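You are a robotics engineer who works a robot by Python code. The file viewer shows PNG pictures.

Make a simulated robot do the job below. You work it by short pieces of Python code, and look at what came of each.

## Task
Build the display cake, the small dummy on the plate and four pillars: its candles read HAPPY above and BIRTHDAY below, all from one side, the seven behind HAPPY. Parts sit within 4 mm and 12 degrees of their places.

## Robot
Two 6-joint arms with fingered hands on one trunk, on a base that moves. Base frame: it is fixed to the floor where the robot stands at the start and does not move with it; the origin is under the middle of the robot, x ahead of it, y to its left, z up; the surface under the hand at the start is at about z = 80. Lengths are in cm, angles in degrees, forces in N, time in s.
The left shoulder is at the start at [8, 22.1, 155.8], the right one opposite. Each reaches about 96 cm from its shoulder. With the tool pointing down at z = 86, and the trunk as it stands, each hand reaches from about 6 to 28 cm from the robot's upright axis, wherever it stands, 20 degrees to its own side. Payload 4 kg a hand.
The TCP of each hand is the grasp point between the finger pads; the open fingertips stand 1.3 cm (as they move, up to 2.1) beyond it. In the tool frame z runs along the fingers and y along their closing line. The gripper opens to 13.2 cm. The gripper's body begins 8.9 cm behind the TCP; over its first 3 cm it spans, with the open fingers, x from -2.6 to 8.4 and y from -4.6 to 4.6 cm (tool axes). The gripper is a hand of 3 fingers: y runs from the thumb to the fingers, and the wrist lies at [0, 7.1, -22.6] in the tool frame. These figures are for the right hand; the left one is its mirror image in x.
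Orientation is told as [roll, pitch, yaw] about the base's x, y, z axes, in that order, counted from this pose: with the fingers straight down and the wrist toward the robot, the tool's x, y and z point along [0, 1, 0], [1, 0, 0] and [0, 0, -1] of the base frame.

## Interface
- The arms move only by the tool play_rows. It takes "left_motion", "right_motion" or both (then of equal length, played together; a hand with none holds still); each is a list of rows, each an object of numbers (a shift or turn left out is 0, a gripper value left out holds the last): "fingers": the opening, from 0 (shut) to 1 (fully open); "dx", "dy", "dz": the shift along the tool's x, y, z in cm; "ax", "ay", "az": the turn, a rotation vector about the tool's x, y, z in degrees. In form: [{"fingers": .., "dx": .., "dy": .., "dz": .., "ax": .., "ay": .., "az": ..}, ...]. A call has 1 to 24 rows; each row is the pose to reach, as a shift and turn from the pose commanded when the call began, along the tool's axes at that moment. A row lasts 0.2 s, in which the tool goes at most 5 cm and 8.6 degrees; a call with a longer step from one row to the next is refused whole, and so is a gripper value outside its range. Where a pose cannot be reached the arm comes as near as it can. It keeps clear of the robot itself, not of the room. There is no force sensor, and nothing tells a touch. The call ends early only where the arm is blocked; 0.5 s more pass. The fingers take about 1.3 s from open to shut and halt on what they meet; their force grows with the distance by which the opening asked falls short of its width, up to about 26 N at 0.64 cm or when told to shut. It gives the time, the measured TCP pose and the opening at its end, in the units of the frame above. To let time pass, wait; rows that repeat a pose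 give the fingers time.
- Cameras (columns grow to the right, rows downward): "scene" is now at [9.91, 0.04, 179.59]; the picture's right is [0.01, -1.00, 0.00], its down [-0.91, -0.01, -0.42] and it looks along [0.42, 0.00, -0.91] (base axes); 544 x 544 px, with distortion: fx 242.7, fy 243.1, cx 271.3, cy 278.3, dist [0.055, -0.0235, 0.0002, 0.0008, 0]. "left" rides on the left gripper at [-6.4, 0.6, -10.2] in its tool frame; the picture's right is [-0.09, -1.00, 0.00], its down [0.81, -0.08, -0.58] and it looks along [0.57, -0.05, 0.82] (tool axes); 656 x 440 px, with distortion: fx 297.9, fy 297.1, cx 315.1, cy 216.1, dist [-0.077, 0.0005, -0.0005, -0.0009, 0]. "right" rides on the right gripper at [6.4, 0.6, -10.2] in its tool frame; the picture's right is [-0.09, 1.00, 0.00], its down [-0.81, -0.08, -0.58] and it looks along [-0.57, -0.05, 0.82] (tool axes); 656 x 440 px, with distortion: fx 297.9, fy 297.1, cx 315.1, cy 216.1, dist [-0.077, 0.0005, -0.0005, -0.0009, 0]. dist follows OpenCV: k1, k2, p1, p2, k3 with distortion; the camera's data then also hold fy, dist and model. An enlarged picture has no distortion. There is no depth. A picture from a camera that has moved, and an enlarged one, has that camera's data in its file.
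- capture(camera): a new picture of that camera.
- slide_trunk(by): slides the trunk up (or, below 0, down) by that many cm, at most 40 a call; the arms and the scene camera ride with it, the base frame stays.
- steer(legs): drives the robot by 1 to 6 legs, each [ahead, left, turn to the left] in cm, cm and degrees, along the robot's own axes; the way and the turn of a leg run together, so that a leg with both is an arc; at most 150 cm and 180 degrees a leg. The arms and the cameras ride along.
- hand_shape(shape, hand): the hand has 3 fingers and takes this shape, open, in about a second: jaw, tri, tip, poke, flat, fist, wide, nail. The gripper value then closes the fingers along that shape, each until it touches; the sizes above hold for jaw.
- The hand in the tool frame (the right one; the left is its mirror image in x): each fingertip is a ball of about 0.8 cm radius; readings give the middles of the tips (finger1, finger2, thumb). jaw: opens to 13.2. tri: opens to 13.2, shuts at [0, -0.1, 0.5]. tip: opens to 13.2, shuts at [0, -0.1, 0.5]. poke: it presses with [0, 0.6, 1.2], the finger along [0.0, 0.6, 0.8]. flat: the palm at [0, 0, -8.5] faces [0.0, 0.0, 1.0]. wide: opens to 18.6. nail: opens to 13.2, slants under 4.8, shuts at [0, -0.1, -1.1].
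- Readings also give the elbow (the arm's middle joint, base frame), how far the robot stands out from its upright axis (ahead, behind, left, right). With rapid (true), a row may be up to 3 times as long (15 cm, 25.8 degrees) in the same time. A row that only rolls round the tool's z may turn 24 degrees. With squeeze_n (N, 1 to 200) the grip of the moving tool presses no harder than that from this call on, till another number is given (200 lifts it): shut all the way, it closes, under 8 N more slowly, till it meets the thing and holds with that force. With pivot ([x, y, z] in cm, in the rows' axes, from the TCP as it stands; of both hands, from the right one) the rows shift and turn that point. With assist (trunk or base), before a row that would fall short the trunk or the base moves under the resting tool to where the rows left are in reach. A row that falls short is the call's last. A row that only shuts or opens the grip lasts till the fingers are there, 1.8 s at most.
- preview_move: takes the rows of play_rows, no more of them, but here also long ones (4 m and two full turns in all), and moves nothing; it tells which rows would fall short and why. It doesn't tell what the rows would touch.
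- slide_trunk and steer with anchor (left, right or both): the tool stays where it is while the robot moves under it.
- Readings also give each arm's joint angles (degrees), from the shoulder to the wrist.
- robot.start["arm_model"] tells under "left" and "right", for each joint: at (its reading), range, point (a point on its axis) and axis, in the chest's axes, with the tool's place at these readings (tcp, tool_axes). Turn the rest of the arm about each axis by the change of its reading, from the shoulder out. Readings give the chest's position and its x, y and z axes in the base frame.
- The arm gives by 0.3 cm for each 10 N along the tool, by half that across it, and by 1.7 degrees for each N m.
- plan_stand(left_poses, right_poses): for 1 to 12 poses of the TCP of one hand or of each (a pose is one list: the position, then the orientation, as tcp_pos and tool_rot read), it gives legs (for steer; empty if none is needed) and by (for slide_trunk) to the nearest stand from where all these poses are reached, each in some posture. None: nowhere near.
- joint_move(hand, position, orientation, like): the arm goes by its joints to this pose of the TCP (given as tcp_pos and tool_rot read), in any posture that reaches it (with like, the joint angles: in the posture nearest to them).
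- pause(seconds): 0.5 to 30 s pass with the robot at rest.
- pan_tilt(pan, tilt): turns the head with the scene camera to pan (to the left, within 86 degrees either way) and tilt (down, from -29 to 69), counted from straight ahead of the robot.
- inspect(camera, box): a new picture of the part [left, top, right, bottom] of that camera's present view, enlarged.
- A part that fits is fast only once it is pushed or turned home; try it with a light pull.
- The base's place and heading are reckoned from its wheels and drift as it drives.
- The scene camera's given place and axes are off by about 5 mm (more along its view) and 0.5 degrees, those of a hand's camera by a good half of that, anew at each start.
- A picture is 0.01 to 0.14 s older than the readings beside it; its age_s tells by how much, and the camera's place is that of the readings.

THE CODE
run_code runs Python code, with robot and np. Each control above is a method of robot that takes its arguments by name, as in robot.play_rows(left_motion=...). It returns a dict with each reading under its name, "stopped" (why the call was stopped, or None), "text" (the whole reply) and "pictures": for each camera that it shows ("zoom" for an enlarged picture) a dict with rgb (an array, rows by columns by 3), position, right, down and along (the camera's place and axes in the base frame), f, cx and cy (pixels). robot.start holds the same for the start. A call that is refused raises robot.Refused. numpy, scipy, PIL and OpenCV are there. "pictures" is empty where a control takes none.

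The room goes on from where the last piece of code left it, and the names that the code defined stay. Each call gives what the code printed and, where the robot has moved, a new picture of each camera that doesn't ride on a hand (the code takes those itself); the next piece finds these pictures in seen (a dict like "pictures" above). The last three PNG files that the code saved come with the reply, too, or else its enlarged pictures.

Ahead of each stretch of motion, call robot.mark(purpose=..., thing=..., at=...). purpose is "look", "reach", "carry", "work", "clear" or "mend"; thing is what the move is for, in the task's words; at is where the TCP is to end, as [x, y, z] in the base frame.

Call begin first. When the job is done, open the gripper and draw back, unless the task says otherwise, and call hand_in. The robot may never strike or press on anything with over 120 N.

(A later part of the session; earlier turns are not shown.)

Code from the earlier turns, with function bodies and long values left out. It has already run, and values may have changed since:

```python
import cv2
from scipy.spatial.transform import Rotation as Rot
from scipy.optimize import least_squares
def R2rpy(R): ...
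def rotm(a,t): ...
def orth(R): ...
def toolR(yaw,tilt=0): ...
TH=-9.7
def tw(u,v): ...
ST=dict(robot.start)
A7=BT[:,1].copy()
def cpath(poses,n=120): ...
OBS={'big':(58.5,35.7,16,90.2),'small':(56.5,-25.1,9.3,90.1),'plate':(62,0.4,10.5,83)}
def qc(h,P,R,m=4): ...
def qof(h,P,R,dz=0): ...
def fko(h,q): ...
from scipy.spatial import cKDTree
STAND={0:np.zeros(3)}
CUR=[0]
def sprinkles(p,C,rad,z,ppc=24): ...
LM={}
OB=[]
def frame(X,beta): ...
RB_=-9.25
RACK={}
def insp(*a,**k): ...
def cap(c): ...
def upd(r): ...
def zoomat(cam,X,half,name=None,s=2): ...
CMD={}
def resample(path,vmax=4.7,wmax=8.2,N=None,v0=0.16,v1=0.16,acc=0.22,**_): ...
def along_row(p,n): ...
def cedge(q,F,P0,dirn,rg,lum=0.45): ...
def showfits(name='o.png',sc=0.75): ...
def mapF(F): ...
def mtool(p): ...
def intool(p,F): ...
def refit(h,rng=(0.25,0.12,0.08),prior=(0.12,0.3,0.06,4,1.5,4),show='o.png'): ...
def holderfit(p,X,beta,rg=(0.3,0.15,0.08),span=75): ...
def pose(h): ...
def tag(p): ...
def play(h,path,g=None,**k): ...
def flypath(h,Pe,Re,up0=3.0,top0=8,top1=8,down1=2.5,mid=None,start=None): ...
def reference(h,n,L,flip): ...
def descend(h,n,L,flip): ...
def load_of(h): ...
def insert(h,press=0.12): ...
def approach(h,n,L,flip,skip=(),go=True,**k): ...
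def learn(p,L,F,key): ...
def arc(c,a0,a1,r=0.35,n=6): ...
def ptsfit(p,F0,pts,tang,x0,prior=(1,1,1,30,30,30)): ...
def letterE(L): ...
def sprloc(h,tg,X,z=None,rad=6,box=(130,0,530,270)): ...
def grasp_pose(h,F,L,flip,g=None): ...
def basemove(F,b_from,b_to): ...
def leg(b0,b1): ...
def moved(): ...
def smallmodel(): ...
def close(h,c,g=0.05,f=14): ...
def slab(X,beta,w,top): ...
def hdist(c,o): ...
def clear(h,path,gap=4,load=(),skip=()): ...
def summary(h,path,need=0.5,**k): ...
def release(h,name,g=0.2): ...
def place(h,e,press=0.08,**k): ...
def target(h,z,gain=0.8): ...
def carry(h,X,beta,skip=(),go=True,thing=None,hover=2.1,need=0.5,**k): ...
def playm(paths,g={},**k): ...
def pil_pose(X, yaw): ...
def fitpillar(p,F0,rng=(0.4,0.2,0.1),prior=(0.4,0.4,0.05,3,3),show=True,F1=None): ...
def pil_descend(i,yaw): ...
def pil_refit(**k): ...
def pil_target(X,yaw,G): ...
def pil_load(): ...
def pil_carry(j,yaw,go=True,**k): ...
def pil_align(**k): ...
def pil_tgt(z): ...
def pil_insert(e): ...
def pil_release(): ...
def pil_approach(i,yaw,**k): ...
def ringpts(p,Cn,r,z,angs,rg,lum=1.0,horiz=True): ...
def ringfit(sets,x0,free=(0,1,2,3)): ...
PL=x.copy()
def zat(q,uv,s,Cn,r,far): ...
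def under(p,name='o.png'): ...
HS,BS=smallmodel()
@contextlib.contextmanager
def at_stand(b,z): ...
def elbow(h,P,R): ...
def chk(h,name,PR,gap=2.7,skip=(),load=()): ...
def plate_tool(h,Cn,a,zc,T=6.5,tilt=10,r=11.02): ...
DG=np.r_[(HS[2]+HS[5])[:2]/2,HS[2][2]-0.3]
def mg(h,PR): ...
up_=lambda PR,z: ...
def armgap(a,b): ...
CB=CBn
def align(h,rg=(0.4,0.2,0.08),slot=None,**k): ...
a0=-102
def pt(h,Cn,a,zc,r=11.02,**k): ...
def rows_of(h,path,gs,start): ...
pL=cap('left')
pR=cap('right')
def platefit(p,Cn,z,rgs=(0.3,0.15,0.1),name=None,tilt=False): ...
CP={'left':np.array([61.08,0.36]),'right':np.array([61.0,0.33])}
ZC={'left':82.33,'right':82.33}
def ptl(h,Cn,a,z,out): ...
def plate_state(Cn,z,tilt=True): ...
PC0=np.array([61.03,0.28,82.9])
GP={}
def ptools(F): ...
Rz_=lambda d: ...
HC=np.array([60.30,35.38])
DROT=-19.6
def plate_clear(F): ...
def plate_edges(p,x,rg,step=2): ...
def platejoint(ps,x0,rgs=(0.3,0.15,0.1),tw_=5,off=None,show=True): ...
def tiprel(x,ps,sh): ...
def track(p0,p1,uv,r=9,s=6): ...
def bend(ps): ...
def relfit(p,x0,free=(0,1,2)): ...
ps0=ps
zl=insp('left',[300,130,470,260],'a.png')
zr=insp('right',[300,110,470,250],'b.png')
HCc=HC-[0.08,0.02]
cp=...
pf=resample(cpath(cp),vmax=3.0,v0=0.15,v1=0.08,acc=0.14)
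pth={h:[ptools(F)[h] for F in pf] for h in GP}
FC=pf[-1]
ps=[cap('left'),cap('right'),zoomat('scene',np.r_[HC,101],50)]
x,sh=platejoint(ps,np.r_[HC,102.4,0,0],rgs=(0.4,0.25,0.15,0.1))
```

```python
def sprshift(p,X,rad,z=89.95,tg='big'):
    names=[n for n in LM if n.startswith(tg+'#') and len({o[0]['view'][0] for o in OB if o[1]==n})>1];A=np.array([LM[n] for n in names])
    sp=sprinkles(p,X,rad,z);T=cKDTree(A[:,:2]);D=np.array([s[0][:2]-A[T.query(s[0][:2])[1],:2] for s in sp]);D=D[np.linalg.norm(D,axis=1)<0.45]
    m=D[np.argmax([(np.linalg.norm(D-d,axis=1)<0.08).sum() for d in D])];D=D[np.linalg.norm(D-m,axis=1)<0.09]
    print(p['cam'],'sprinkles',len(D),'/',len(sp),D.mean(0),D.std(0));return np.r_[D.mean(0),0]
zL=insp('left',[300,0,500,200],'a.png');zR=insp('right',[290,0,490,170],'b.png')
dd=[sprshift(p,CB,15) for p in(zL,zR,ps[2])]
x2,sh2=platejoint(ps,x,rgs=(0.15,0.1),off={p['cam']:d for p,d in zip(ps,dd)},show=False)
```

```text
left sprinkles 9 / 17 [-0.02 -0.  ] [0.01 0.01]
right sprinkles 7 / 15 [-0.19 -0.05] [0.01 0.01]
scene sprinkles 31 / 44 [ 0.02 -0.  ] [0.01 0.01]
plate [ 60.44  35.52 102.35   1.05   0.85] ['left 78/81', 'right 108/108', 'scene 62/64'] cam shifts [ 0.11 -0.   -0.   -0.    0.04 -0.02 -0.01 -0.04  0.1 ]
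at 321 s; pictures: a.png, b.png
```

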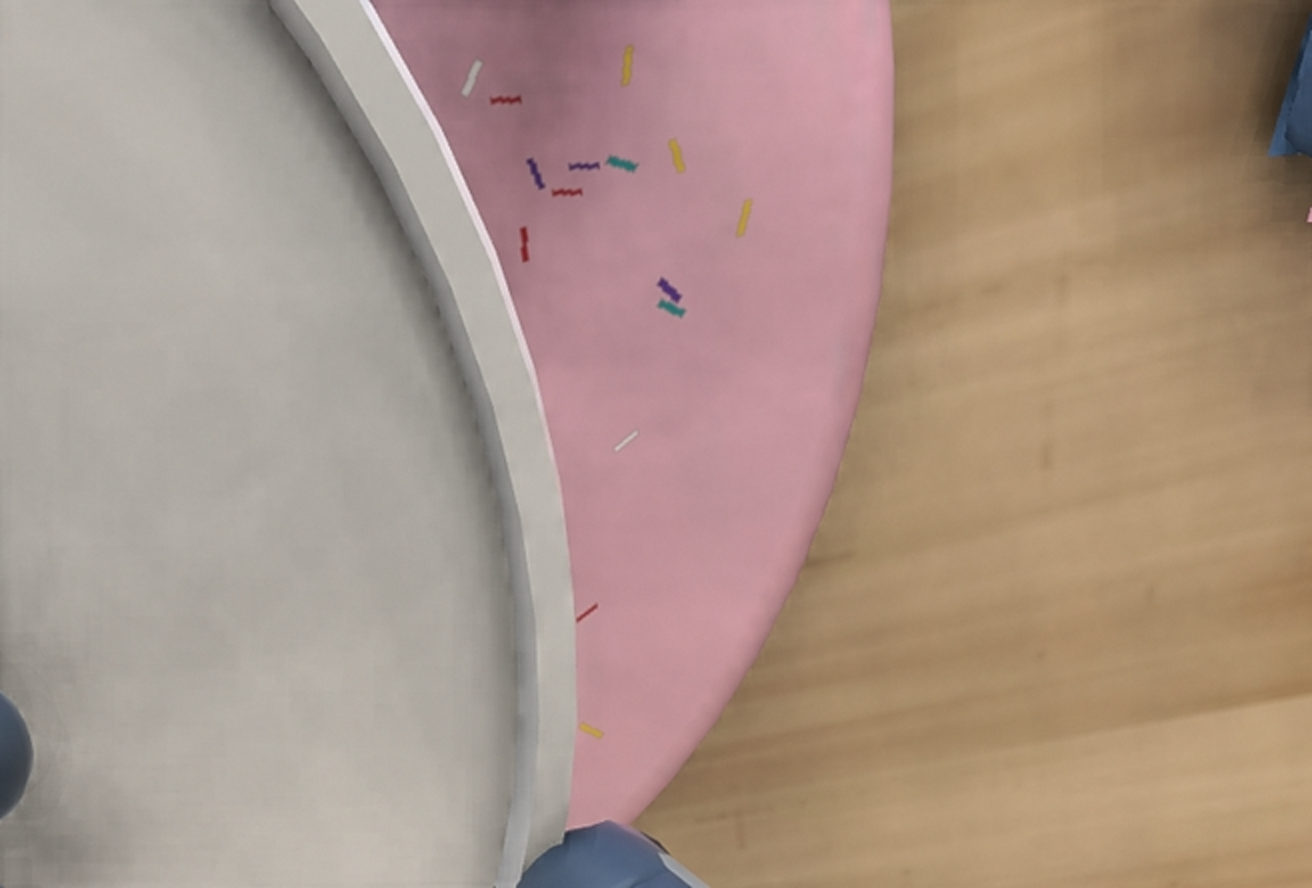

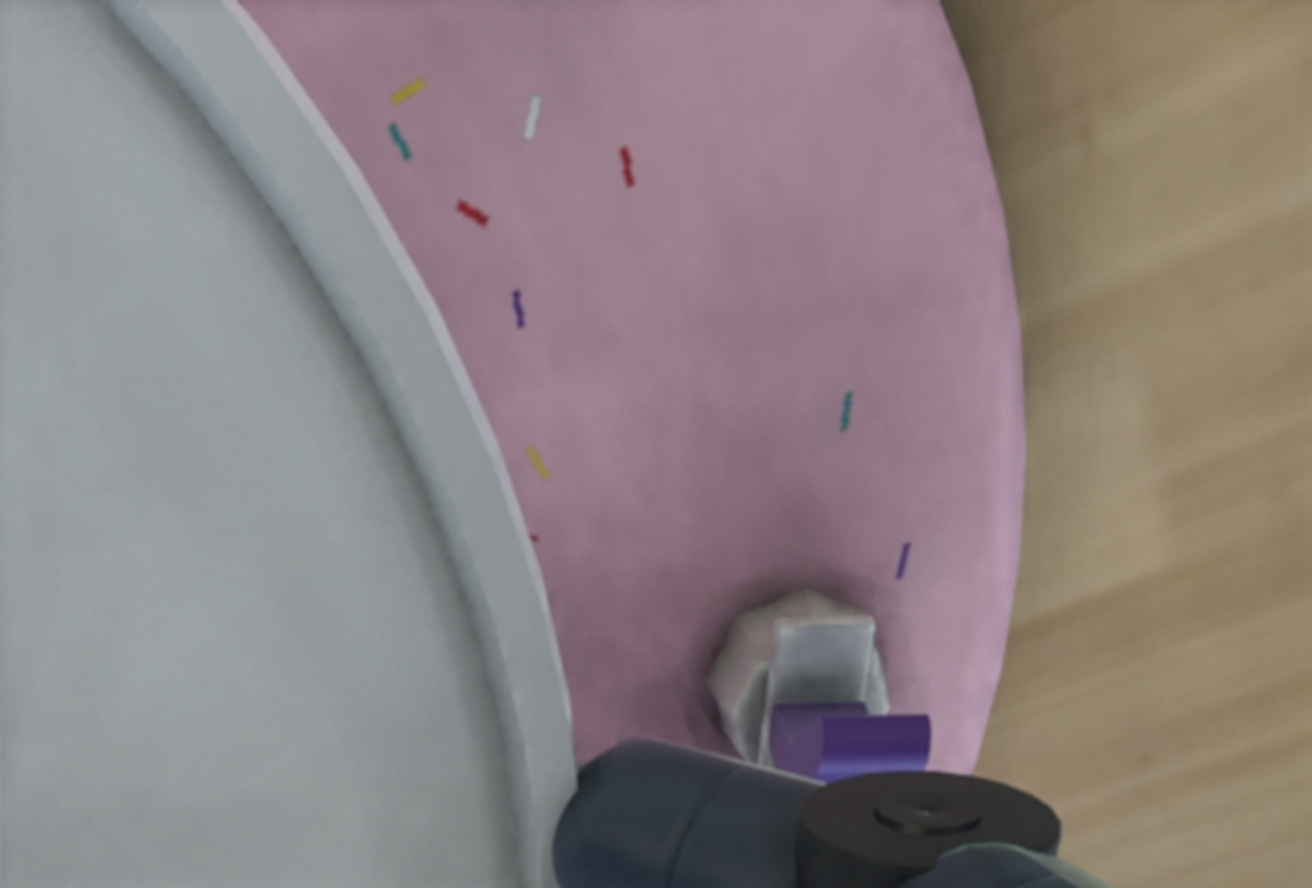

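```python
Rc=Rot.from_rotvec(np.radians([-1.0,-0.8,0.5])).as_matrix()@FC[1];P1_=FC[0]+[-0.03,-0.18,0]
lf=[(P1_-[0,0,d],Rc) for d in(0.1,0.3,0.55,0.8,1.05)]
playm({h:[ptools(F)[h] for F in lf] for h in GP});FC=lf[-1]
ps=[cap('left'),cap('right'),zoomat('scene',np.r_[HC,101],50)];bend(ps);x,sh=platejoint(ps,np.r_[HC,101.5,0,0],rgs=(0.4,0.25,0.15,0.1));tiprel(x,ps,sh)
```

```text
left at [ 63.98  41.76 102.13] [   1.1  -10.4 -121. ] gap 4.96 read-cmd [0.2  0.32 0.11 0.15 0.08 0.13] t 322.9 chest z 147.44
right at [ 56.17  29.   102.02] [   1.1    9.3 -120.8] gap 4.88 read-cmd [-0.1   0.04 -0.22 -0.32  0.49 -0.12] t 322.9 chest z 147.44
left thumb (array([-1.83, -0.17]), 0.95) (array([-1.  , -0.17]), 0.98) right f1 (array([0.17, 0.67]), 0.41) f2 (array([7.17, 5.33]), 0.85)
plate [ 60.28  35.33 101.43   0.37   0.59] ['left 87/89', 'right 107/110', 'scene 70/70'] cam shifts [ 0.04 -0.    0.   -0.01  0.07 -0.01 -0.12 -0.08  0.23]
left tips r [ 4.32  4.43 10.7 ] z-rim [ 0.81  0.87 -0.36] az [74.54 42.31 58.32]
right tips r [10.64 10.65  4.06] z-rim [-0.42 -0.46  0.65] az [-115.31 -128.41 -122.84]
at 323 s; pictures: scene, a.png, b.png, c.png
```

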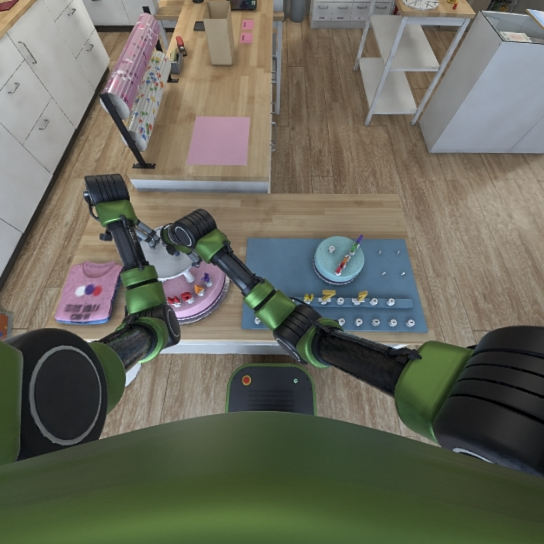

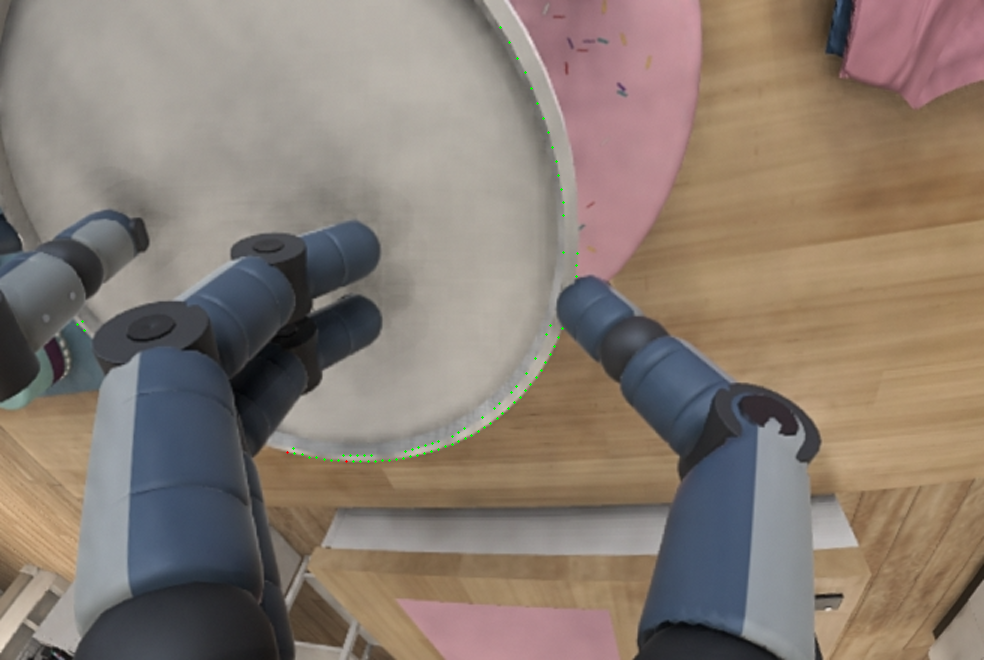

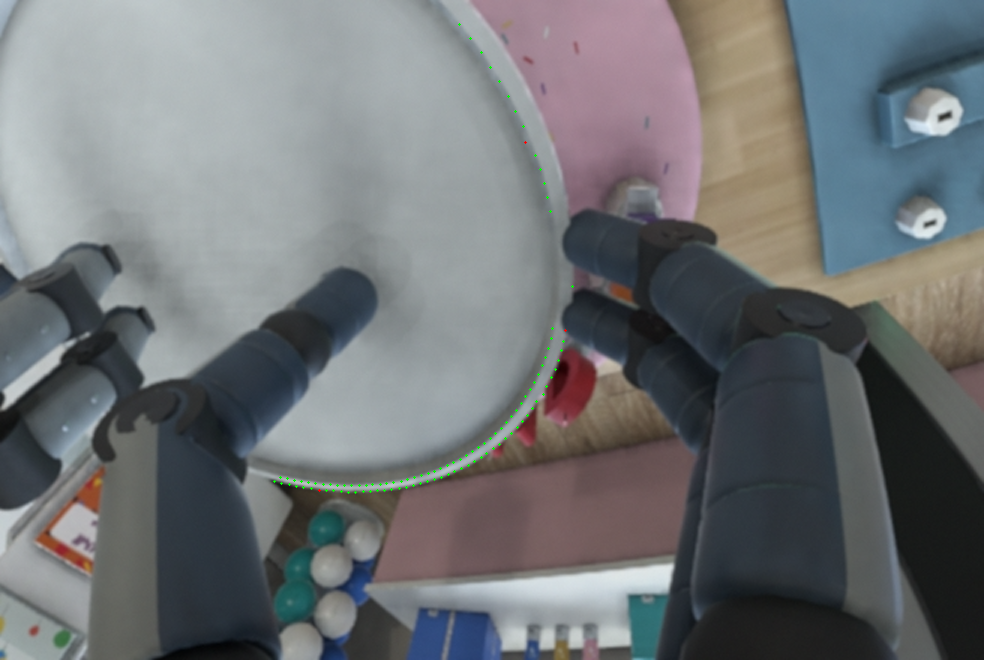

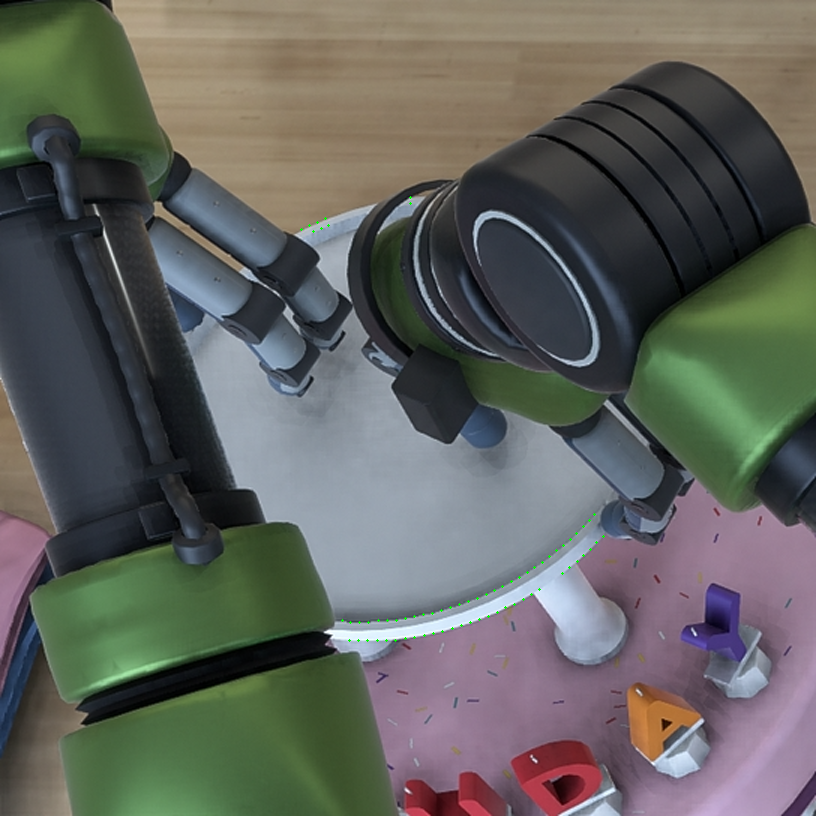

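```python
lf=[(FC[0]-[0,0,d],Rc) for d in(0.2,0.45,0.65,0.78)]
playm({h:[ptools(F)[h] for F in lf] for h in GP});FC=lf[-1]
ps=[cap('left'),cap('right'),zoomat('scene',np.r_[HC,101],50)];bend(ps);x,sh=platejoint(ps,np.r_[HC,100.8,0,0],rgs=(0.4,0.25,0.15,0.1));tiprel(x,ps,sh)
```

```text
left at [ 64.1   41.68 101.4 ] [   1.2  -10.1 -121.1] gap 4.96 read-cmd [ 0.33  0.24  0.16  0.35 -0.19  0.06] t 324.2 chest z 147.42
right at [ 56.12  29.   101.36] [   1.1    9.3 -120.9] gap 4.82 read-cmd [-0.2   0.03 -0.01 -0.37  0.47 -0.2 ] t 324.2 chest z 147.42
left thumb (array([-2.17,  0.33]), 0.95) (array([-0.33,  0.  ]), 0.98) right f1 (array([-0.83,  0.5 ]), 0.41) f2 (array([6.  , 4.83]), 0.84)
plate [ 60.32  35.25 100.77  -0.16  -0.01] ['left 94/97', 'right 119/120', 'scene 63/66'] cam shifts [-0.    0.01  0.    0.04  0.01 -0.01 -0.07 -0.04  0.01]
left tips r [ 4.34  4.46 10.74] z-rim [ 0.74  0.77 -0.4 ] az [74.03 42.   58.19]
right tips r [10.55 10.59  4.07] z-rim [-0.53 -0.53  0.64] az [-115.41 -128.89 -123.27]
at 324 s; pictures: scene, a.png, b.png, c.png
```

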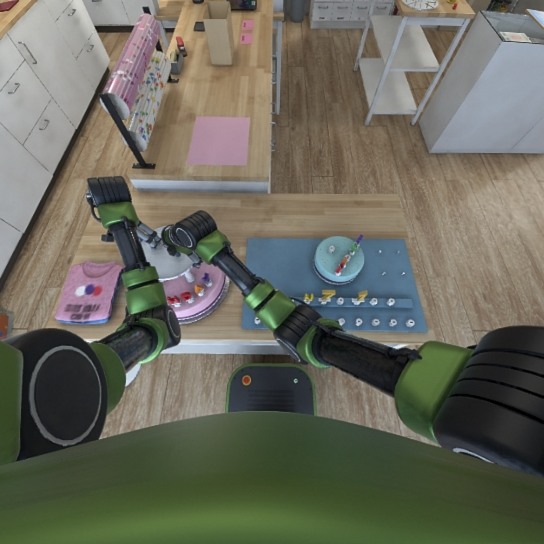

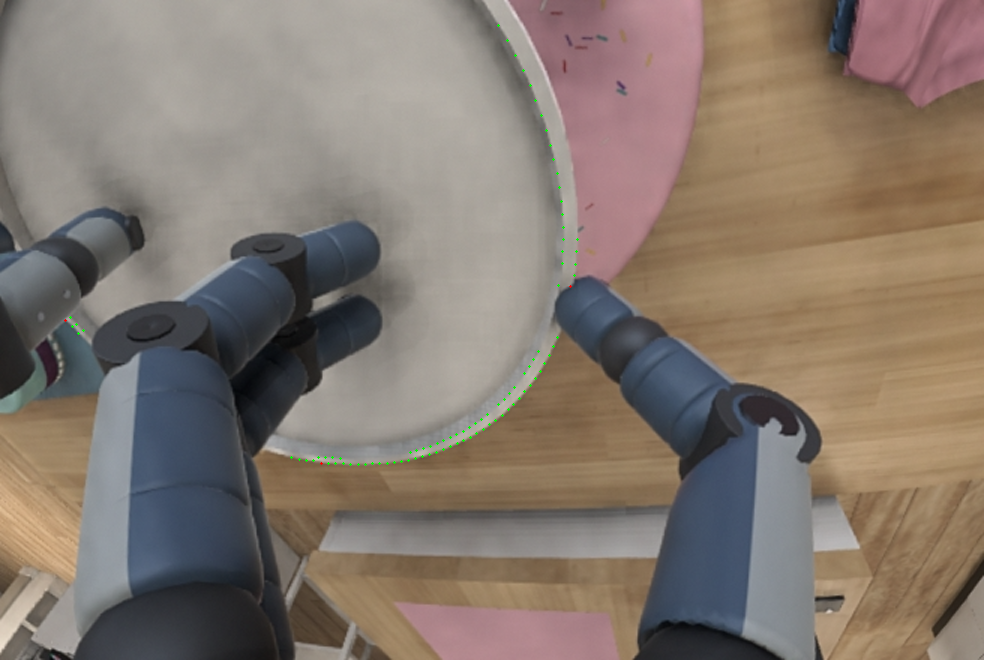

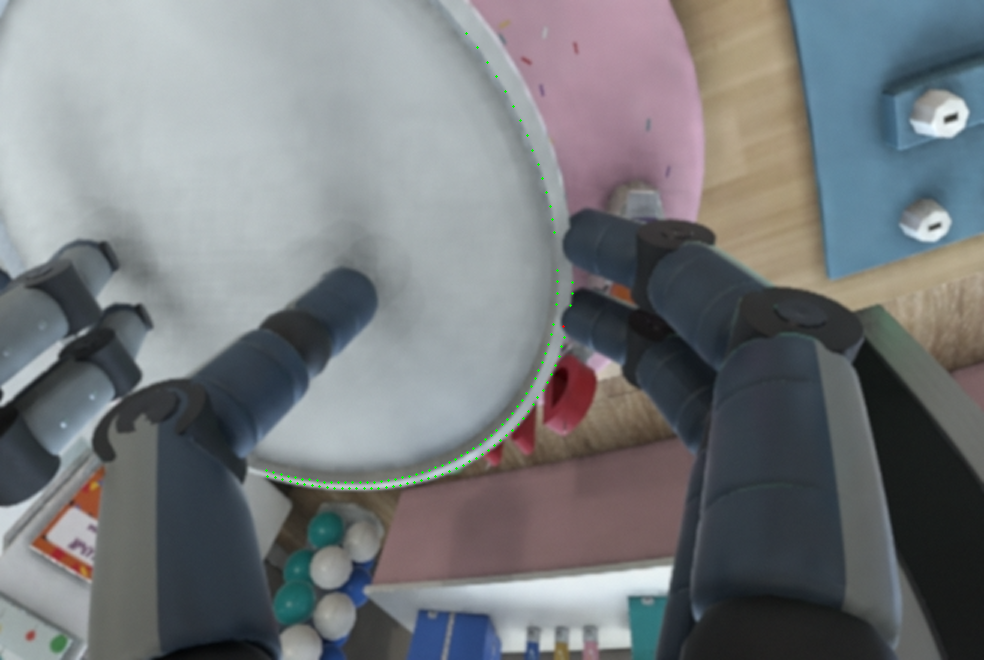

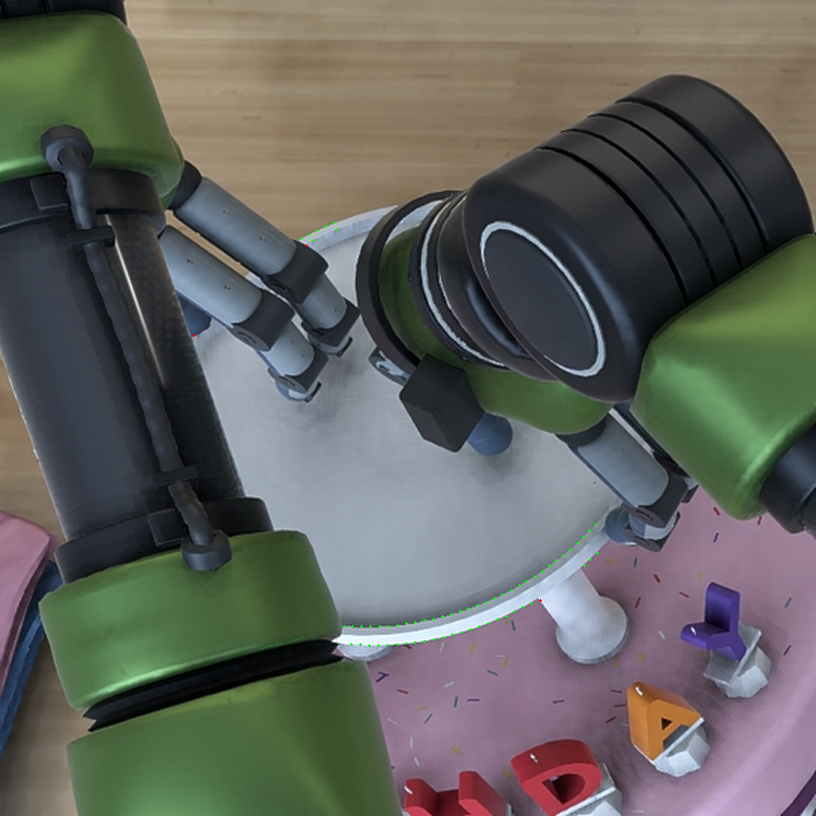

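```python
print(ST['trunk travel left (down, up)'],ST['stands out'],DG)
b2=np.array(ST['robot x, y, heading'],float)
def dgrip(X,beta): return np.array(X,float),toolR(beta+180)@rotm([1,0,0],0)
P7=grasp_pose('right',frame(RACK['S7'],RB_),'7',180)
up_=lambda PR,d:(PR[0]+[0,0,d],PR[1])
print('7 from here');chk('right','7pick',P7,skip=('S7',));chk('right','7pick+8',up_(P7,8),skip=('S7',))
for u,v,dh,z in((2.3,0,0,147.4),(2.3,-5,0,147.4),(2.3,-10,0,147.4),(0.5,5,-20,147.4),(0.5,0,-20,147.4),(0,5,-30,147.4),(0.5,5,-20,140)):
    B=np.r_[tw(u,v),TH+dh];print('---',u,v,dh,z)
    with at_stand(B,z):
        chk('left','dummy',dgrip(DG,BS),gap=10,skip=('small','sh2','sh5','sh1','sh3'));chk('left','dummy+18',up_(dgrip(DG,BS),18),gap=10)
        chk('right','7pick',P7,skip=('S7',));chk('right','7pick+8',up_(P7,8),skip=('S7',))
```

```text
[-72.6, 11.4] [60.1, 29.0, 49.0, 32.0] [ 57.25 -25.36  89.32]
7 from here
7pick        r [  5. -15. 121.   3. -70. 175.] elbow [  2. -23.] clear (4.0, 'N', 1) margin -3.0
7pick+8      r [  5. -11. 131.   3. -84. 175.] elbow [  4. -22.] clear (8.4, 'sh0', 2) margin -3.0
--- 2.3 0 0 147.4
OUT OF REACH [ 57.25 -25.36  89.32]
OUT OF REACH [ 57.25 -25.36  89.32]
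OUT OF REACH [ 57.25 -25.36  89.32]
dummy        l [-43.  55.  12. -40. -78. -70.] elbow [32. -0.] clear (4.0, 'sh0', 9) margin -1.0
dummy+18     l [ -43.   47.   59.  -41. -107.  -94.] elbow [29.  2.] clear (11.7, 'sh1', 1) margin 8.0
7pick        r [ 25. -11. 117.  15. -73. 156.] elbow [  5. -23.] clear (4.0, 'N', 1) margin 16.0
7pick+8      r [ 25.  -7. 127.  14. -87. 159.] elbow [  7. -22.] clear (8.4, 'sh0', 2) margin 13.0
--- 2.3 -5 0 147.4
dummy        l [-39.  41.  39. -39. -85. -81.] elbow [29.  5.] clear (4.0, 'sh0', 9) margin 26.0
dummy+18     l [ -39.   41.   70.  -42. -109. -101.] elbow [29.  5.] clear (11.7, 'sh1', 1) margin 6.0
7pick        r [ 32.  -7. 113.  19. -76. 148.] elbow [  7. -22.] clear (4.0, 'N', 1) margin 24.0
7pick+8      r [ 32.  -3. 124.  18. -89. 153.] elbow [  9. -21.] clear (8.4, 'sh0', 2) margin 19.0
--- 2.3 -10 0 147.4
dummy        l [-35.  33.  53. -39. -88. -87.] elbow [27.  8.] clear (4.0, 'sh0', 9) margin 27.0
dummy+18     l [ -35.   36.   79.  -42. -109. -106.] elbow [28.  8.] clear (11.7, 'sh1', 1) margin 6.0
7pick        r [ 39.  -3. 109.  22. -78. 142.] elbow [  9. -21.] clear (4.0, 'N', 1) margin 30.0
7pick+8      r [ 39.   1. 119.  22. -91. 147.] elbow [ 11. -19.] clear (8.4, 'sh0', 2) margin 24.0
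--- 0.5 5 -20 147.4
dummy        l [-27.  42.  38. -38. -90. -74.] elbow [32. 10.] clear (4.0, 'sh0', 9) margin 25.0
dummy+18     l [ -27.   41.   69.  -42. -113.  -95.] elbow [32. 10.] clear (11.7, 'sh1', 1) margin 2.0
7pick        r [ 33.   2. 104.   8. -71. 167.] elbow [ 12. -19.] clear (4.0, 'N', 1) margin 5.0
7pick+8      r [ 33.   5. 114.   8. -84. 169.] elbow [ 13. -18.] clear (8.4, 'sh0', 2) margin 3.0
--- 0.5 0 -20 147.4
dummy        l [-23.  32.  54. -39. -93. -81.] elbow [29. 13.] clear (4.0, 'sh0', 9) margin 22.0
dummy+18     l [ -23.   35.   80.  -44. -115. -101.] elbow [30. 12.] clear (11.7, 'sh1', 1) margin 0.0
7pick        r [ 40.   4. 102.  12. -72. 160.] elbow [ 12. -18.] clear (4.0, 'N', 1) margin 12.0
7pick+8      r [ 40.   7. 111.  12. -85. 162.] elbow [ 14. -17.] clear (8.4, 'sh0', 2) margin 10.0
--- 0 5 -30 147.4
dummy        l [-17.  32.  55. -38. -95. -79.] elbow [30. 15.] clear (4.0, 'sh0', 9) margin 20.0
dummy+18     l [ -17.   35.   80.  -44. -117.  -98.] elbow [31. 15.] clear (11.7, 'sh1', 1) margin -2.0
7pick        r [ 41.   8.  96.   7. -69. 169.] elbow [ 14. -16.] clear (4.0, 'N', 1) margin 3.0
7pick+8      r [ 41.  11. 106.   7. -82. 170.] elbow [ 16. -15.] clear (8.4, 'sh0', 2) margin 2.0
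--- 0.5 5 -20 140
dummy        l [ -27.   39.   56.  -39. -101.  -84.] elbow [31. 10.] clear (4.0, 'sh0', 9) margin 14.0
dummy+18     l [ -27.   45.   75.  -46. -120. -102.] elbow [34.  9.] clear (11.7, 'sh1', 1) margin -5.0
7pick        r [ 33.   5. 113.   8. -83. 168.] elbow [ 13. -18.] clear (4.0, 'N', 1) margin 4.0
7pick+8      r [ 33.  11. 121.   8. -96. 170.] elbow [ 16. -16.] clear (8.4, 'sh0', 2) margin 2.0
at 324 s; pictures: none, as the robot has not moved
```

```python
DC=np.array([56.8,-25.7]);BT=-9.3
def ontower(X,Cn=HC,z0=100.15): return np.r_[Cn,z0]+Rz_(BT-BS)@(np.array(X)-np.r_[DC,81.0])
HT=np.array([ontower(X) for X in HS]);print(HT,ontower(DG))
for v,dh,z in((34,0,152),(38,0,147.4),(38,0,153),(38,0,158),(42,0,153),(42,0,158)):
    B=np.r_[tw(2.3,v),TH+dh];print('---',v,dh,z)
    with at_stand(B,z):
        L_=[('dummy',dgrip(ontower(DG),BT)),('dummy+5',up_(dgrip(ontower(DG),BT),5)),('P1pick',grasp_pose('left',frame(RACK['P1'],RB_),'P',180)),('P1',grasp_pose('left',frame(HT[2],BT),'P',180)),('P1+9',up_(grasp_pose('left',frame(HT[2],BT),'P',180),9))]
        for nm,PR in L_: print('  L',nm,qof('left',*PR).round(0),mg('left',PR),elbow('left',*PR))
        for nm,PR in(('7',grasp_pose('right',frame(HT[5],BT),'7',180)),('7+8',up_(grasp_pose('right',frame(HT[5],BT),'7',180),8))): print('  R',nm,qof('right',*PR).round(0),mg('right',PR),elbow('right',*PR))
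```

```text
[[ 58.65  42.85 108.77]
 [ 58.07  39.3  108.77]
 [ 57.49  35.76 108.77]
 [ 56.91  32.21 108.77]
 [ 56.33  28.67 108.77]
 [ 64.19  34.66 108.77]] [ 60.84  35.21 108.47]
--- 34 0 152
Traceback (most recent call last):
  File "code159", line 8, in <module>
    for nm,PR in L_: print('  L',nm,qof('left',*PR).round(0),mg('left',PR),elbow('left',*PR))
                                                                           ~~~~~^^^^^^^^^^^^
  File "code110", line 8, in elbow
    def elbow(h,P,R): c0,C0=chest();return (C0.T@(fko(h,qof(h,P,R))[2]-c0))[:2].round(0)
                                                  ~~~^^^^^^^^^^^^^^
  File "code18", line 8, in fko
    c,C=chest();P,R,E,W=afk(SC(h),q,0,True);return c+C@P-SAG,C@R,c+C@E,c+C@W
                        ~~~^^^^^^^^^^^^^^^^
  File "code15", line 18, in afk
    R=np.array([x,a,np.cross(x,a)]).T@BT.T
                                      ^^^^
AttributeError: 'float' object has no attribute 'T'
at 324 s; pictures: none, as the robot has not moved
```

```python
BT=orth(np.array([[1,0,0],A7,np.cross([1,0,0],A7)]).T);BETA_T=-9.3
for h in('left','right'): q_=qof(h,*pose(h));print(q_.round(1),ST[h+'_joint angles'],fko(h,q_)[0]-pose(h)[0])
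def ontower(X,Cn=HC,z0=100.15): return np.r_[Cn,z0]+Rz_(BETA_T-BS)@(np.array(X)-np.r_[DC,81.0])
for v,dh,z in((34,0,152),(38,0,147.4),(38,0,153),(38,0,158),(42,0,153),(42,0,158)):
    B_=np.r_[tw(2.3,v),TH+dh];print('---',v,dh,z)
    with at_stand(B_,z):
        L_=[('dummy',dgrip(ontower(DG),BETA_T)),('dummy+5',up_(dgrip(ontower(DG),BETA_T),5)),('P1pick',grasp_pose('left',frame(RACK['P1'],RB_),'P',180)),('P1',grasp_pose('left',frame(HT[2],BETA_T),'P',180)),('P1+9',up_(grasp_pose('left',frame(HT[2],BETA_T),'P',180),9))]
        for nm,PR in L_: print('  L',nm,qof('left',*PR).round(0),mg('left',PR),elbow('left',*PR))
        for nm,PR in(('7',grasp_pose('right',frame(HT[5],BETA_T),'7',180)),('7+8',up_(grasp_pose('right',frame(HT[5],BETA_T),'7',180),8))): print('  R',nm,qof('right',*PR).round(0),mg('right',PR),elbow('right',*PR))
```

```text
[  20.    19.6   96.9  -20.7  -95.  -137.3] [20.3, 18.8, 0.0, 98.0, -21.1, -94.4, -137.6] [ 0.  0. -0.]
[  47.2   27.3   80.7  -16.7  -62.3 -157.2] [-47.6, 26.8, 0.0, 81.3, 16.5, -61.6, 157.6] [ 0.  0. -0.]
--- 34 0 152
  L dummy [ -17.    7.  117.  -11.  -86. -166.] 6 [16. 20.]
  L dummy+5 [ -17.   11.  121.  -11.  -95. -168.] 4 [18. 19.]
  L P1pick [ -68.   30.   46.  -38.  -74. -105.] 25 [16.  1.]
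  L P1 [ -23.   10.  122.  -22. -100. -170.] 2 [17. 18.]
  L P1+9 [ -23.   20.  127.  -23. -114. -176.] -3 [23. 15.]
  R 7 [ 38.  33.  93.  21. -96. 151.] 18 [26. -7.]
  R 7+8 [  38.   41.   96.   22. -106.  154.] 9 [29. -5.]
--- 38 0 147.4
  L dummy [ -22.   13.  118.  -14.  -94. -163.] 8 [19. 18.]
  L dummy+5 [ -22.   18.  121.  -14. -102. -165.] 6 [21. 16.]
  L P1pick [ -69.   36.   43.  -38.  -78. -106.] 23 [16. -2.]
  L P1 [ -28.   17.  121.  -25. -108. -169.] 3 [20. 15.]
  L P1+9 [ -28.   28.  124.  -28. -120. -176.] -5 [26. 12.]
  R 7 [  35.   34.  101.   20. -103.  156.] 11 [28. -8.]
  R 7+8 [  35.   43.  102.   21. -112.  160.] 2 [31. -6.]
--- 38 0 153
  L dummy [ -22.    8.  114.  -14.  -85. -161.] 10 [16. 19.]
  L dummy+5 [ -22.   12.  118.  -14.  -93. -163.] 8 [18. 18.]
OUT OF REACH [36.88  3.17 86.87]
OUT OF REACH [36.88  3.17 86.87]
  L P1pick [-69.  48.  12. -43. -63. -92.] -99 [18. -6.]
  L P1 [ -28.   12.  118.  -24.  -99. -165.] 6 [18. 17.]
  L P1+9 [ -28.   21.  123.  -26. -113. -172.] 0 [23. 14.]
  R 7 [ 35.  30.  98.  19. -97. 154.] 18 [ 25. -10.]
  R 7+8 [  35.   37.  101.   20. -106.  157.] 8 [29. -8.]
--- 38 0 158
  L dummy [ -22.    5.  108.  -14.  -77. -159.] 13 [14. 19.]
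  L dummy+5 [ -22.    8.  114.  -14.  -85. -161.] 10 [16. 19.]
OUT OF REACH [36.88  3.17 86.87]
OUT OF REACH [36.88  3.17 86.87]
  L P1pick [-69.  45.  12. -44. -60. -90.] -99 [18. -5.]
  L P1 [ -28.    8.  113.  -24.  -92. -162.] 10 [15. 18.]
  L P1+9 [ -28.   16.  120.  -25. -105. -168.] 4 [20. 16.]
  R 7 [ 35.  26.  95.  19. -90. 151.] 20 [ 24. -11.]
  R 7+8 [  35.   32.  100.   20. -100.  155.] 14 [27. -9.]
--- 42 0 153
  L dummy [ -27.   11.  110.  -17.  -86. -157.] 15 [17. 17.]
  L dummy+5 [ -27.   14.  115.  -17.  -93. -159.] 12 [19. 16.]
OUT OF REACH [36.88  3.17 86.87]
OUT OF REACH [36.88  3.17 86.87]
  L P1pick [-71.  49.  12. -42. -65. -93.] -99 [18. -7.]
  L P1 [ -33.   14.  114.  -27. -100. -161.] 10 [18. 15.]
  L P1+9 [ -33.   23.  119.  -29. -112. -168.] 2 [23. 12.]
  R 7 [ 31.  27. 103.  17. -98. 157.] 14 [ 25. -12.]
  R 7+8 [  31.   34.  106.   18. -108.  160.] 7 [ 28. -10.]
--- 42 0 158
  L dummy [ -27.    8.  105.  -17.  -78. -154.] 17 [15. 18.]
  L dummy+5 [ -27.   11.  110.  -17.  -86. -157.] 15 [17. 17.]
OUT OF REACH [36.88  3.17 86.87]
OUT OF REACH [36.88  3.17 86.87]
  L P1pick [-71.  46.  12. -43. -62. -90.] -99 [17. -6.]
  L P1 [ -33.   11.  109.  -26.  -93. -158.] 14 [17. 16.]
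  L P1+9 [ -33.   18.  117.  -27. -106. -164.] 7 [20. 14.]
  R 7 [ 31.  23. 100.  17. -91. 155.] 17 [ 23. -13.]
  R 7+8 [  31.   29.  104.   18. -101.  158.] 13 [ 26. -11.]
at 324 s; pictures: none, as the robot has not moved
```

```python
OBS['plate']=(HC[0],HC[1],10.25,100.8)
B2b=np.r_[tw(2.3,-6),TH]
P7h=basemove(up_(P7,10),B2b,b2);print(P7h[0],R2rpy(P7h[1]),qof('right',*P7h).round(0))
uo=np.r_[np.cos(np.radians(a0+DROT)),np.sin(np.radians(a0+DROT)),0]
out={}
for h,s_ in(('left',-1),('right',1)):
    P,R=CMD[h];out[h]=[(P+s_*uo*d+[0,0,z],R) for d,z in((0.35,0.05),(0.8,0.1),(1.25,0.4),(1.45,1.4))]
PLw=(np.array([60,40,108.]),toolR(-124))
pl=flypath('left',*PLw,up0=2,top0=4,top1=0,down1=0,start=out['left'][-1])
qm=[qc('right',np.array([52,14,108.]),toolR(-125)@rotm([1,0,0],np.radians(8)))]
pr=flypath('right',*P7h,up0=2,top0=4,top1=2,down1=0,mid=qm,start=out['right'][-1])
b=resample(pr,v0=0.3);a=resample(pl,v0=0.3,N=8);a=a+[a[-1]]*(len(b)-len(a));a=out['left']+a;b=out['right']+b
print(np.array([np.r_[P,R2rpy(R),qof('right',P,R)] for P,R in b]).round(0))
for h,p_ in(('left',a),('right',b)): print([c[1][0] for c in clear(h,p_,gap=4.9)],min(mg(h,x_) for x_ in p_))
armgap(a,b)
```

```text
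[ 43.7   -0.56 102.53] [  0.    -3.3  171.25] [ 33.  -1. 125.  19. -93. 153.]
[[  56.   29.  101.    1.   10. -121.   47.   27.   82.  -17.  -62. -157.]
 [  56.   28.  101.    1.   10. -121.   47.   26.   83.  -17.  -63. -157.]
 [  56.   28.  102.    1.   10. -121.   47.   26.   84.  -17.  -64. -157.]
 [  55.   28.  103.    1.   10. -121.   47.   26.   86.  -17.  -65. -157.]
 [  55.   28.  105.    1.   10. -121.   47.   26.   88.  -16.  -68. -158.]
 [  56.   26.  107.    2.    9. -120.   46.   27.   92.  -16.  -72. -158.]
 [  56.   23.  108.    8.    8. -116.   44.   25.   96.  -16.  -76. -151.]
 [  57.   20.  108.   14.    6. -111.   42.   23.   99.  -16.  -78. -143.]
 [  58.   18.  108.   20.    3. -106.   41.   21.  102.  -15.  -79. -134.]
 [  59.   16.  109.   26.   -0. -101.   40.   20.  104.  -14.  -80. -126.]
 [  59.   15.  109.   31.   -4.  -96.   40.   19.  105.  -14.  -81. -118.]
 [  60.   13.  110.   35.   -8.  -91.   39.   18.  107.  -13.  -82. -110.]
 [  61.   12.  110.   40.  -13.  -87.   39.   17.  108.  -12.  -83. -101.]
 [  61.   12.  111.   43.  -18.  -83.   38.   16.  109.  -11.  -83.  -93.]
 [  62.   11.  112.   47.  -24.  -79.   38.   15.  110.  -10.  -84.  -85.]
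 [  62.   11.  112.   50.  -29.  -75.   38.   14.  111.   -9.  -85.  -77.]
 [  63.   10.  113.   52.  -35.  -71.   37.   14.  112.   -8.  -85.  -69.]
 [  63.   10.  114.   54.  -41.  -67.   37.   13.  113.   -7.  -86.  -61.]
 [  63.   11.  114.   55.  -47.  -62.   37.   12.  113.   -7.  -86.  -53.]
 [  63.   11.  115.   56.  -53.  -57.   36.   12.  114.   -6.  -87.  -44.]
 [  63.   11.  115.   55.  -59.  -51.   36.   11.  115.   -5.  -87.  -36.]
 [  63.   12.  116.   52.  -64.  -43.   36.   11.  116.   -4.  -88.  -28.]
 [  62.   12.  116.   46.  -70.  -31.   36.   10.  116.   -3.  -88.  -20.]
 [  62.   12.  116.   33.  -74.  -14.   36.   10.  117.   -2.  -88.  -12.]
 [  61.   13.  116.   13.  -77.   12.   35.    9.  117.   -1.  -89.   -4.]
 [  61.   13.  116.  -12.  -76.   41.   35.    8.  118.    0.  -89.    4.]
 [  60.   14.  115.  -31.  -73.   65.   35.    8.  119.    1.  -90.   13.]
 [  59.   14.  115.  -41.  -69.   81.   35.    7.  119.    2.  -90.   21.]
 [  58.   14.  114.  -47.  -64.   92.   35.    7.  120.    3.  -90.   29.]
 [  57.   14.  114.  -49.  -58.   99.   35.    6.  120.    4.  -91.   37.]
 [  56.   14.  113.  -50.  -52.  106.   35.    6.  121.    5.  -91.   45.]
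 [  55.   14.  112.  -49.  -47.  111.   34.    5.  121.    6.  -91.   53.]
 [  54.   14.  111.  -47.  -41.  116.   34.    5.  122.    7.  -92.   61.]
 [  53.   13.  110.  -45.  -36.  120.   34.    4.  122.    8.  -92.   69.]
 [  51.   13.  109.  -43.  -31.  125.   34.    4.  123.    9.  -92.   78.]
 [  50.   12.  108.  -39.  -26.  129.   34.    3.  123.   10.  -93.   86.]
 [  49.   11.  108.  -36.  -21.  134.   34.    3.  124.   11.  -93.   94.]
 [  48.   10.  107.  -32.  -17.  138.   34.    2.  124.   12.  -93.  102.]
 [  47.    8.  106.  -28.  -14.  143.   34.    2.  124.   13.  -93.  110.]
 [  46.    7.  105.  -23.  -10.  148.   34.    1.  125.   14.  -93.  118.]
 [  46.    5.  105.  -18.   -8.  153.   34.    1.  125.   15.  -94.  126.]
 [  45.    4.  104.  -13.   -6.  158.   34.    0.  125.   16.  -94.  134.]
 [  44.    2.  104.   -8.   -4.  163.   33.   -0.  126.   17.  -94.  142.]
 [  44.    1.  103.   -4.   -4.  167.   33.   -1.  126.   18.  -93.  147.]
 [  44.   -0.  103.   -1.   -3.  170.   33.   -1.  126.   18.  -93.  151.]
 [  44.   -1.  103.    0.   -3.  171.   33.   -1.  125.   19.  -93.  153.]]
[-0.5, -0.2, 0.1, 0.8, 1.4, 2.5, 3.8, 4.9, 5.4, 5.7, 5.9, 5.8, 5.8, 5.8, 5.8, 5.8, 5.8, 5.8, 5.8, 5.8, 5.8, 5.8, 5.8, 5.8, 5.8, 5.8, 5.8, 5.8, 5.8, 5.8, 5.8, 5.8, 5.8, 5.8, 5.8, 5.8, 5.8, 5.8, 5.8, 5.8, 5.8, 5.8, 5.8, 5.8, 5.8, 5.8] 13
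[-0.1, -0.0, 0.3, 1.3, 2.5, 5.1, 6.1, 6.5, 7.4, 8.5, 9.7, 10.8, 11.9, 12.8, 13.3, 13.8, 14.3, 14.7, 15.1, 15.5, 15.9, 16.2, 16.5, 16.4, 16.2, 16.0, 15.8, 15.6, 15.3, 15.2, 15.1, 15.1, 14.8, 14.8, 15.1, 15.3, 14.3, 13.1, 12.0, 11.0, 10.3, 9.7, 9.3, 9.0, 8.7, 8.3] 13
between the arms [4, 5, 5, 5, 4, 5, 7, 8, 9, 9, 10, 11, 11, 12, 13, 13, 12, 12, 12, 12, 12, 12, 12, 12, 13, 13, 13, 14, 15, 14, 15, 15, 15, 15, 16, 16, 17, 17, 18, 19, 20, 21, 21, 21, 21, 21]
at 324 s; pictures: none, as the robot has not moved
```

```python
robot.mark(purpose='clear',thing='plate',at=b[6][0].round(1).tolist())
n=len(b);k_=22
idx=np.unique(np.linspace(0,n-1,24).round().astype(int))
t_=robot.preview_move(left_motion=rows_of('left',[a[i] for i in idx],None,CMD['left']),right_motion=rows_of('right',[b[i] for i in idx],None,CMD['right']))['text'];print(t_[:200]);assert 'every row is in reach' in t_
playm({'left':a[:k_],'right':b[:k_]},{'left':None,'right':[0.371]*9+[0.2]*(k_-9)})
robot.mark(purpose='reach',thing='the seven',at=P7[0].round(1).tolist())
play('right',b[k_:],0.2)
ps=[cap('left'),zoomat('scene',np.r_[HC,99],56)];x,sh=platejoint(ps,np.r_[HC,100.8,0,0],rgs=(0.4,0.25,0.15,0.1))
```

```text
every row is in reach
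left fingertips at the last pose, as now bent (base frame): [[57.2, 37.9, 107.5], [59.2, 36.6, 107.5], [61.9, 42.7, 107.6]]
right fingertips at the last pose, as now bent (base f
left at [ 60.06  40.04 107.91] [  -0.    -0.1 -124. ] gap 4.88 read-cmd [ 0.11  0.07 -0.16 -0.15  0.21  0.03] t 330.0 chest z 147.35
right at [ 62.74  11.51 115.61] [ 51.9 -64.3 -42.8] gap 2.57 read-cmd [ 0.02 -0.05 -0.13  0.04 -0.   -0.02] t 330.0 chest z 147.35
right at [ 43.7   -0.63 102.57] [ -0.   -3.4 171.2] gap 2.57 read-cmd [-0.01 -0.11  0.07  0.1   0.14 -0.04] t 335.8 chest z 147.35
plate [ 60.4   35.34 100.75   0.01  -0.07] ['left 56/64', 'scene 171/173'] cam shifts [ 0.06  0.04 -0.01 -0.03 -0.04  0.01]
at 336 s; pictures: scene, a.png, b.png
```

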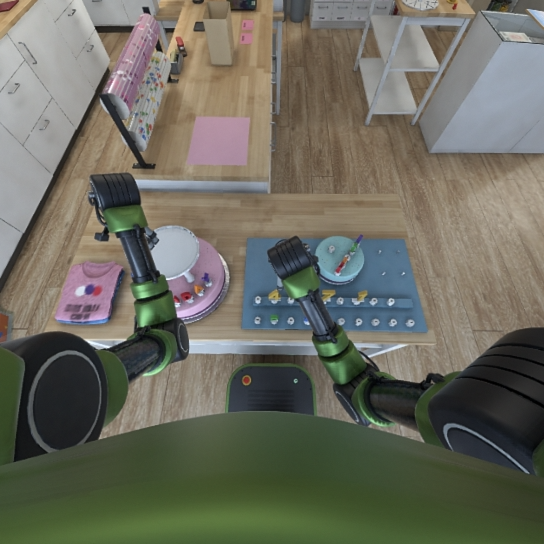

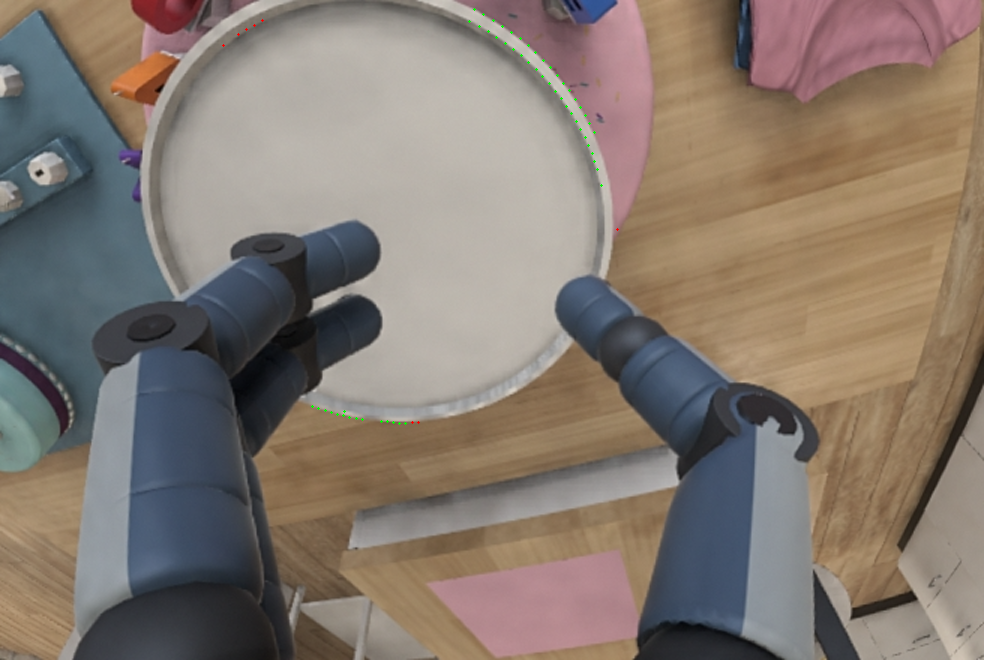

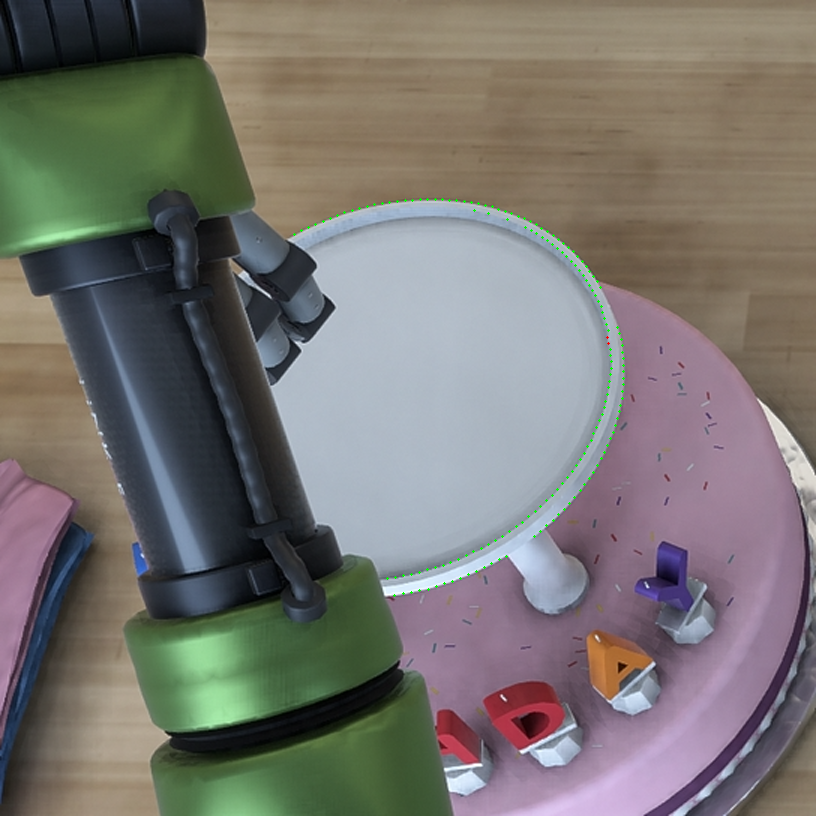

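```python
PLT=np.array([60.36,35.35,100.76])
b0=np.array(ST['robot x, y, heading'],float);L=leg(b0,B2b);print(L)
r=upd(robot.steer(legs=[L]));print(r['stopped'],ST['robot x, y, heading'],ST['chest position'],ST['t'])
moved();CUR[0]=3;STAND[3]=STAND[2].copy()
p1=zoomat('scene',np.r_[CB,92],44,'a.png');p2=zoomat('scene',np.r_[DC,88],38,'b.png');p3=insp('right',[60,0,460,270],'c.png')
```

```text
[0.18506182577919297, -15.590944084850722, -0.5999999999999996]
None [1.2, -6.13, -9.3] [1.53, -5.69, 147.45] 338.1
at 338 s; pictures: scene, a.png, b.png, c.png
```

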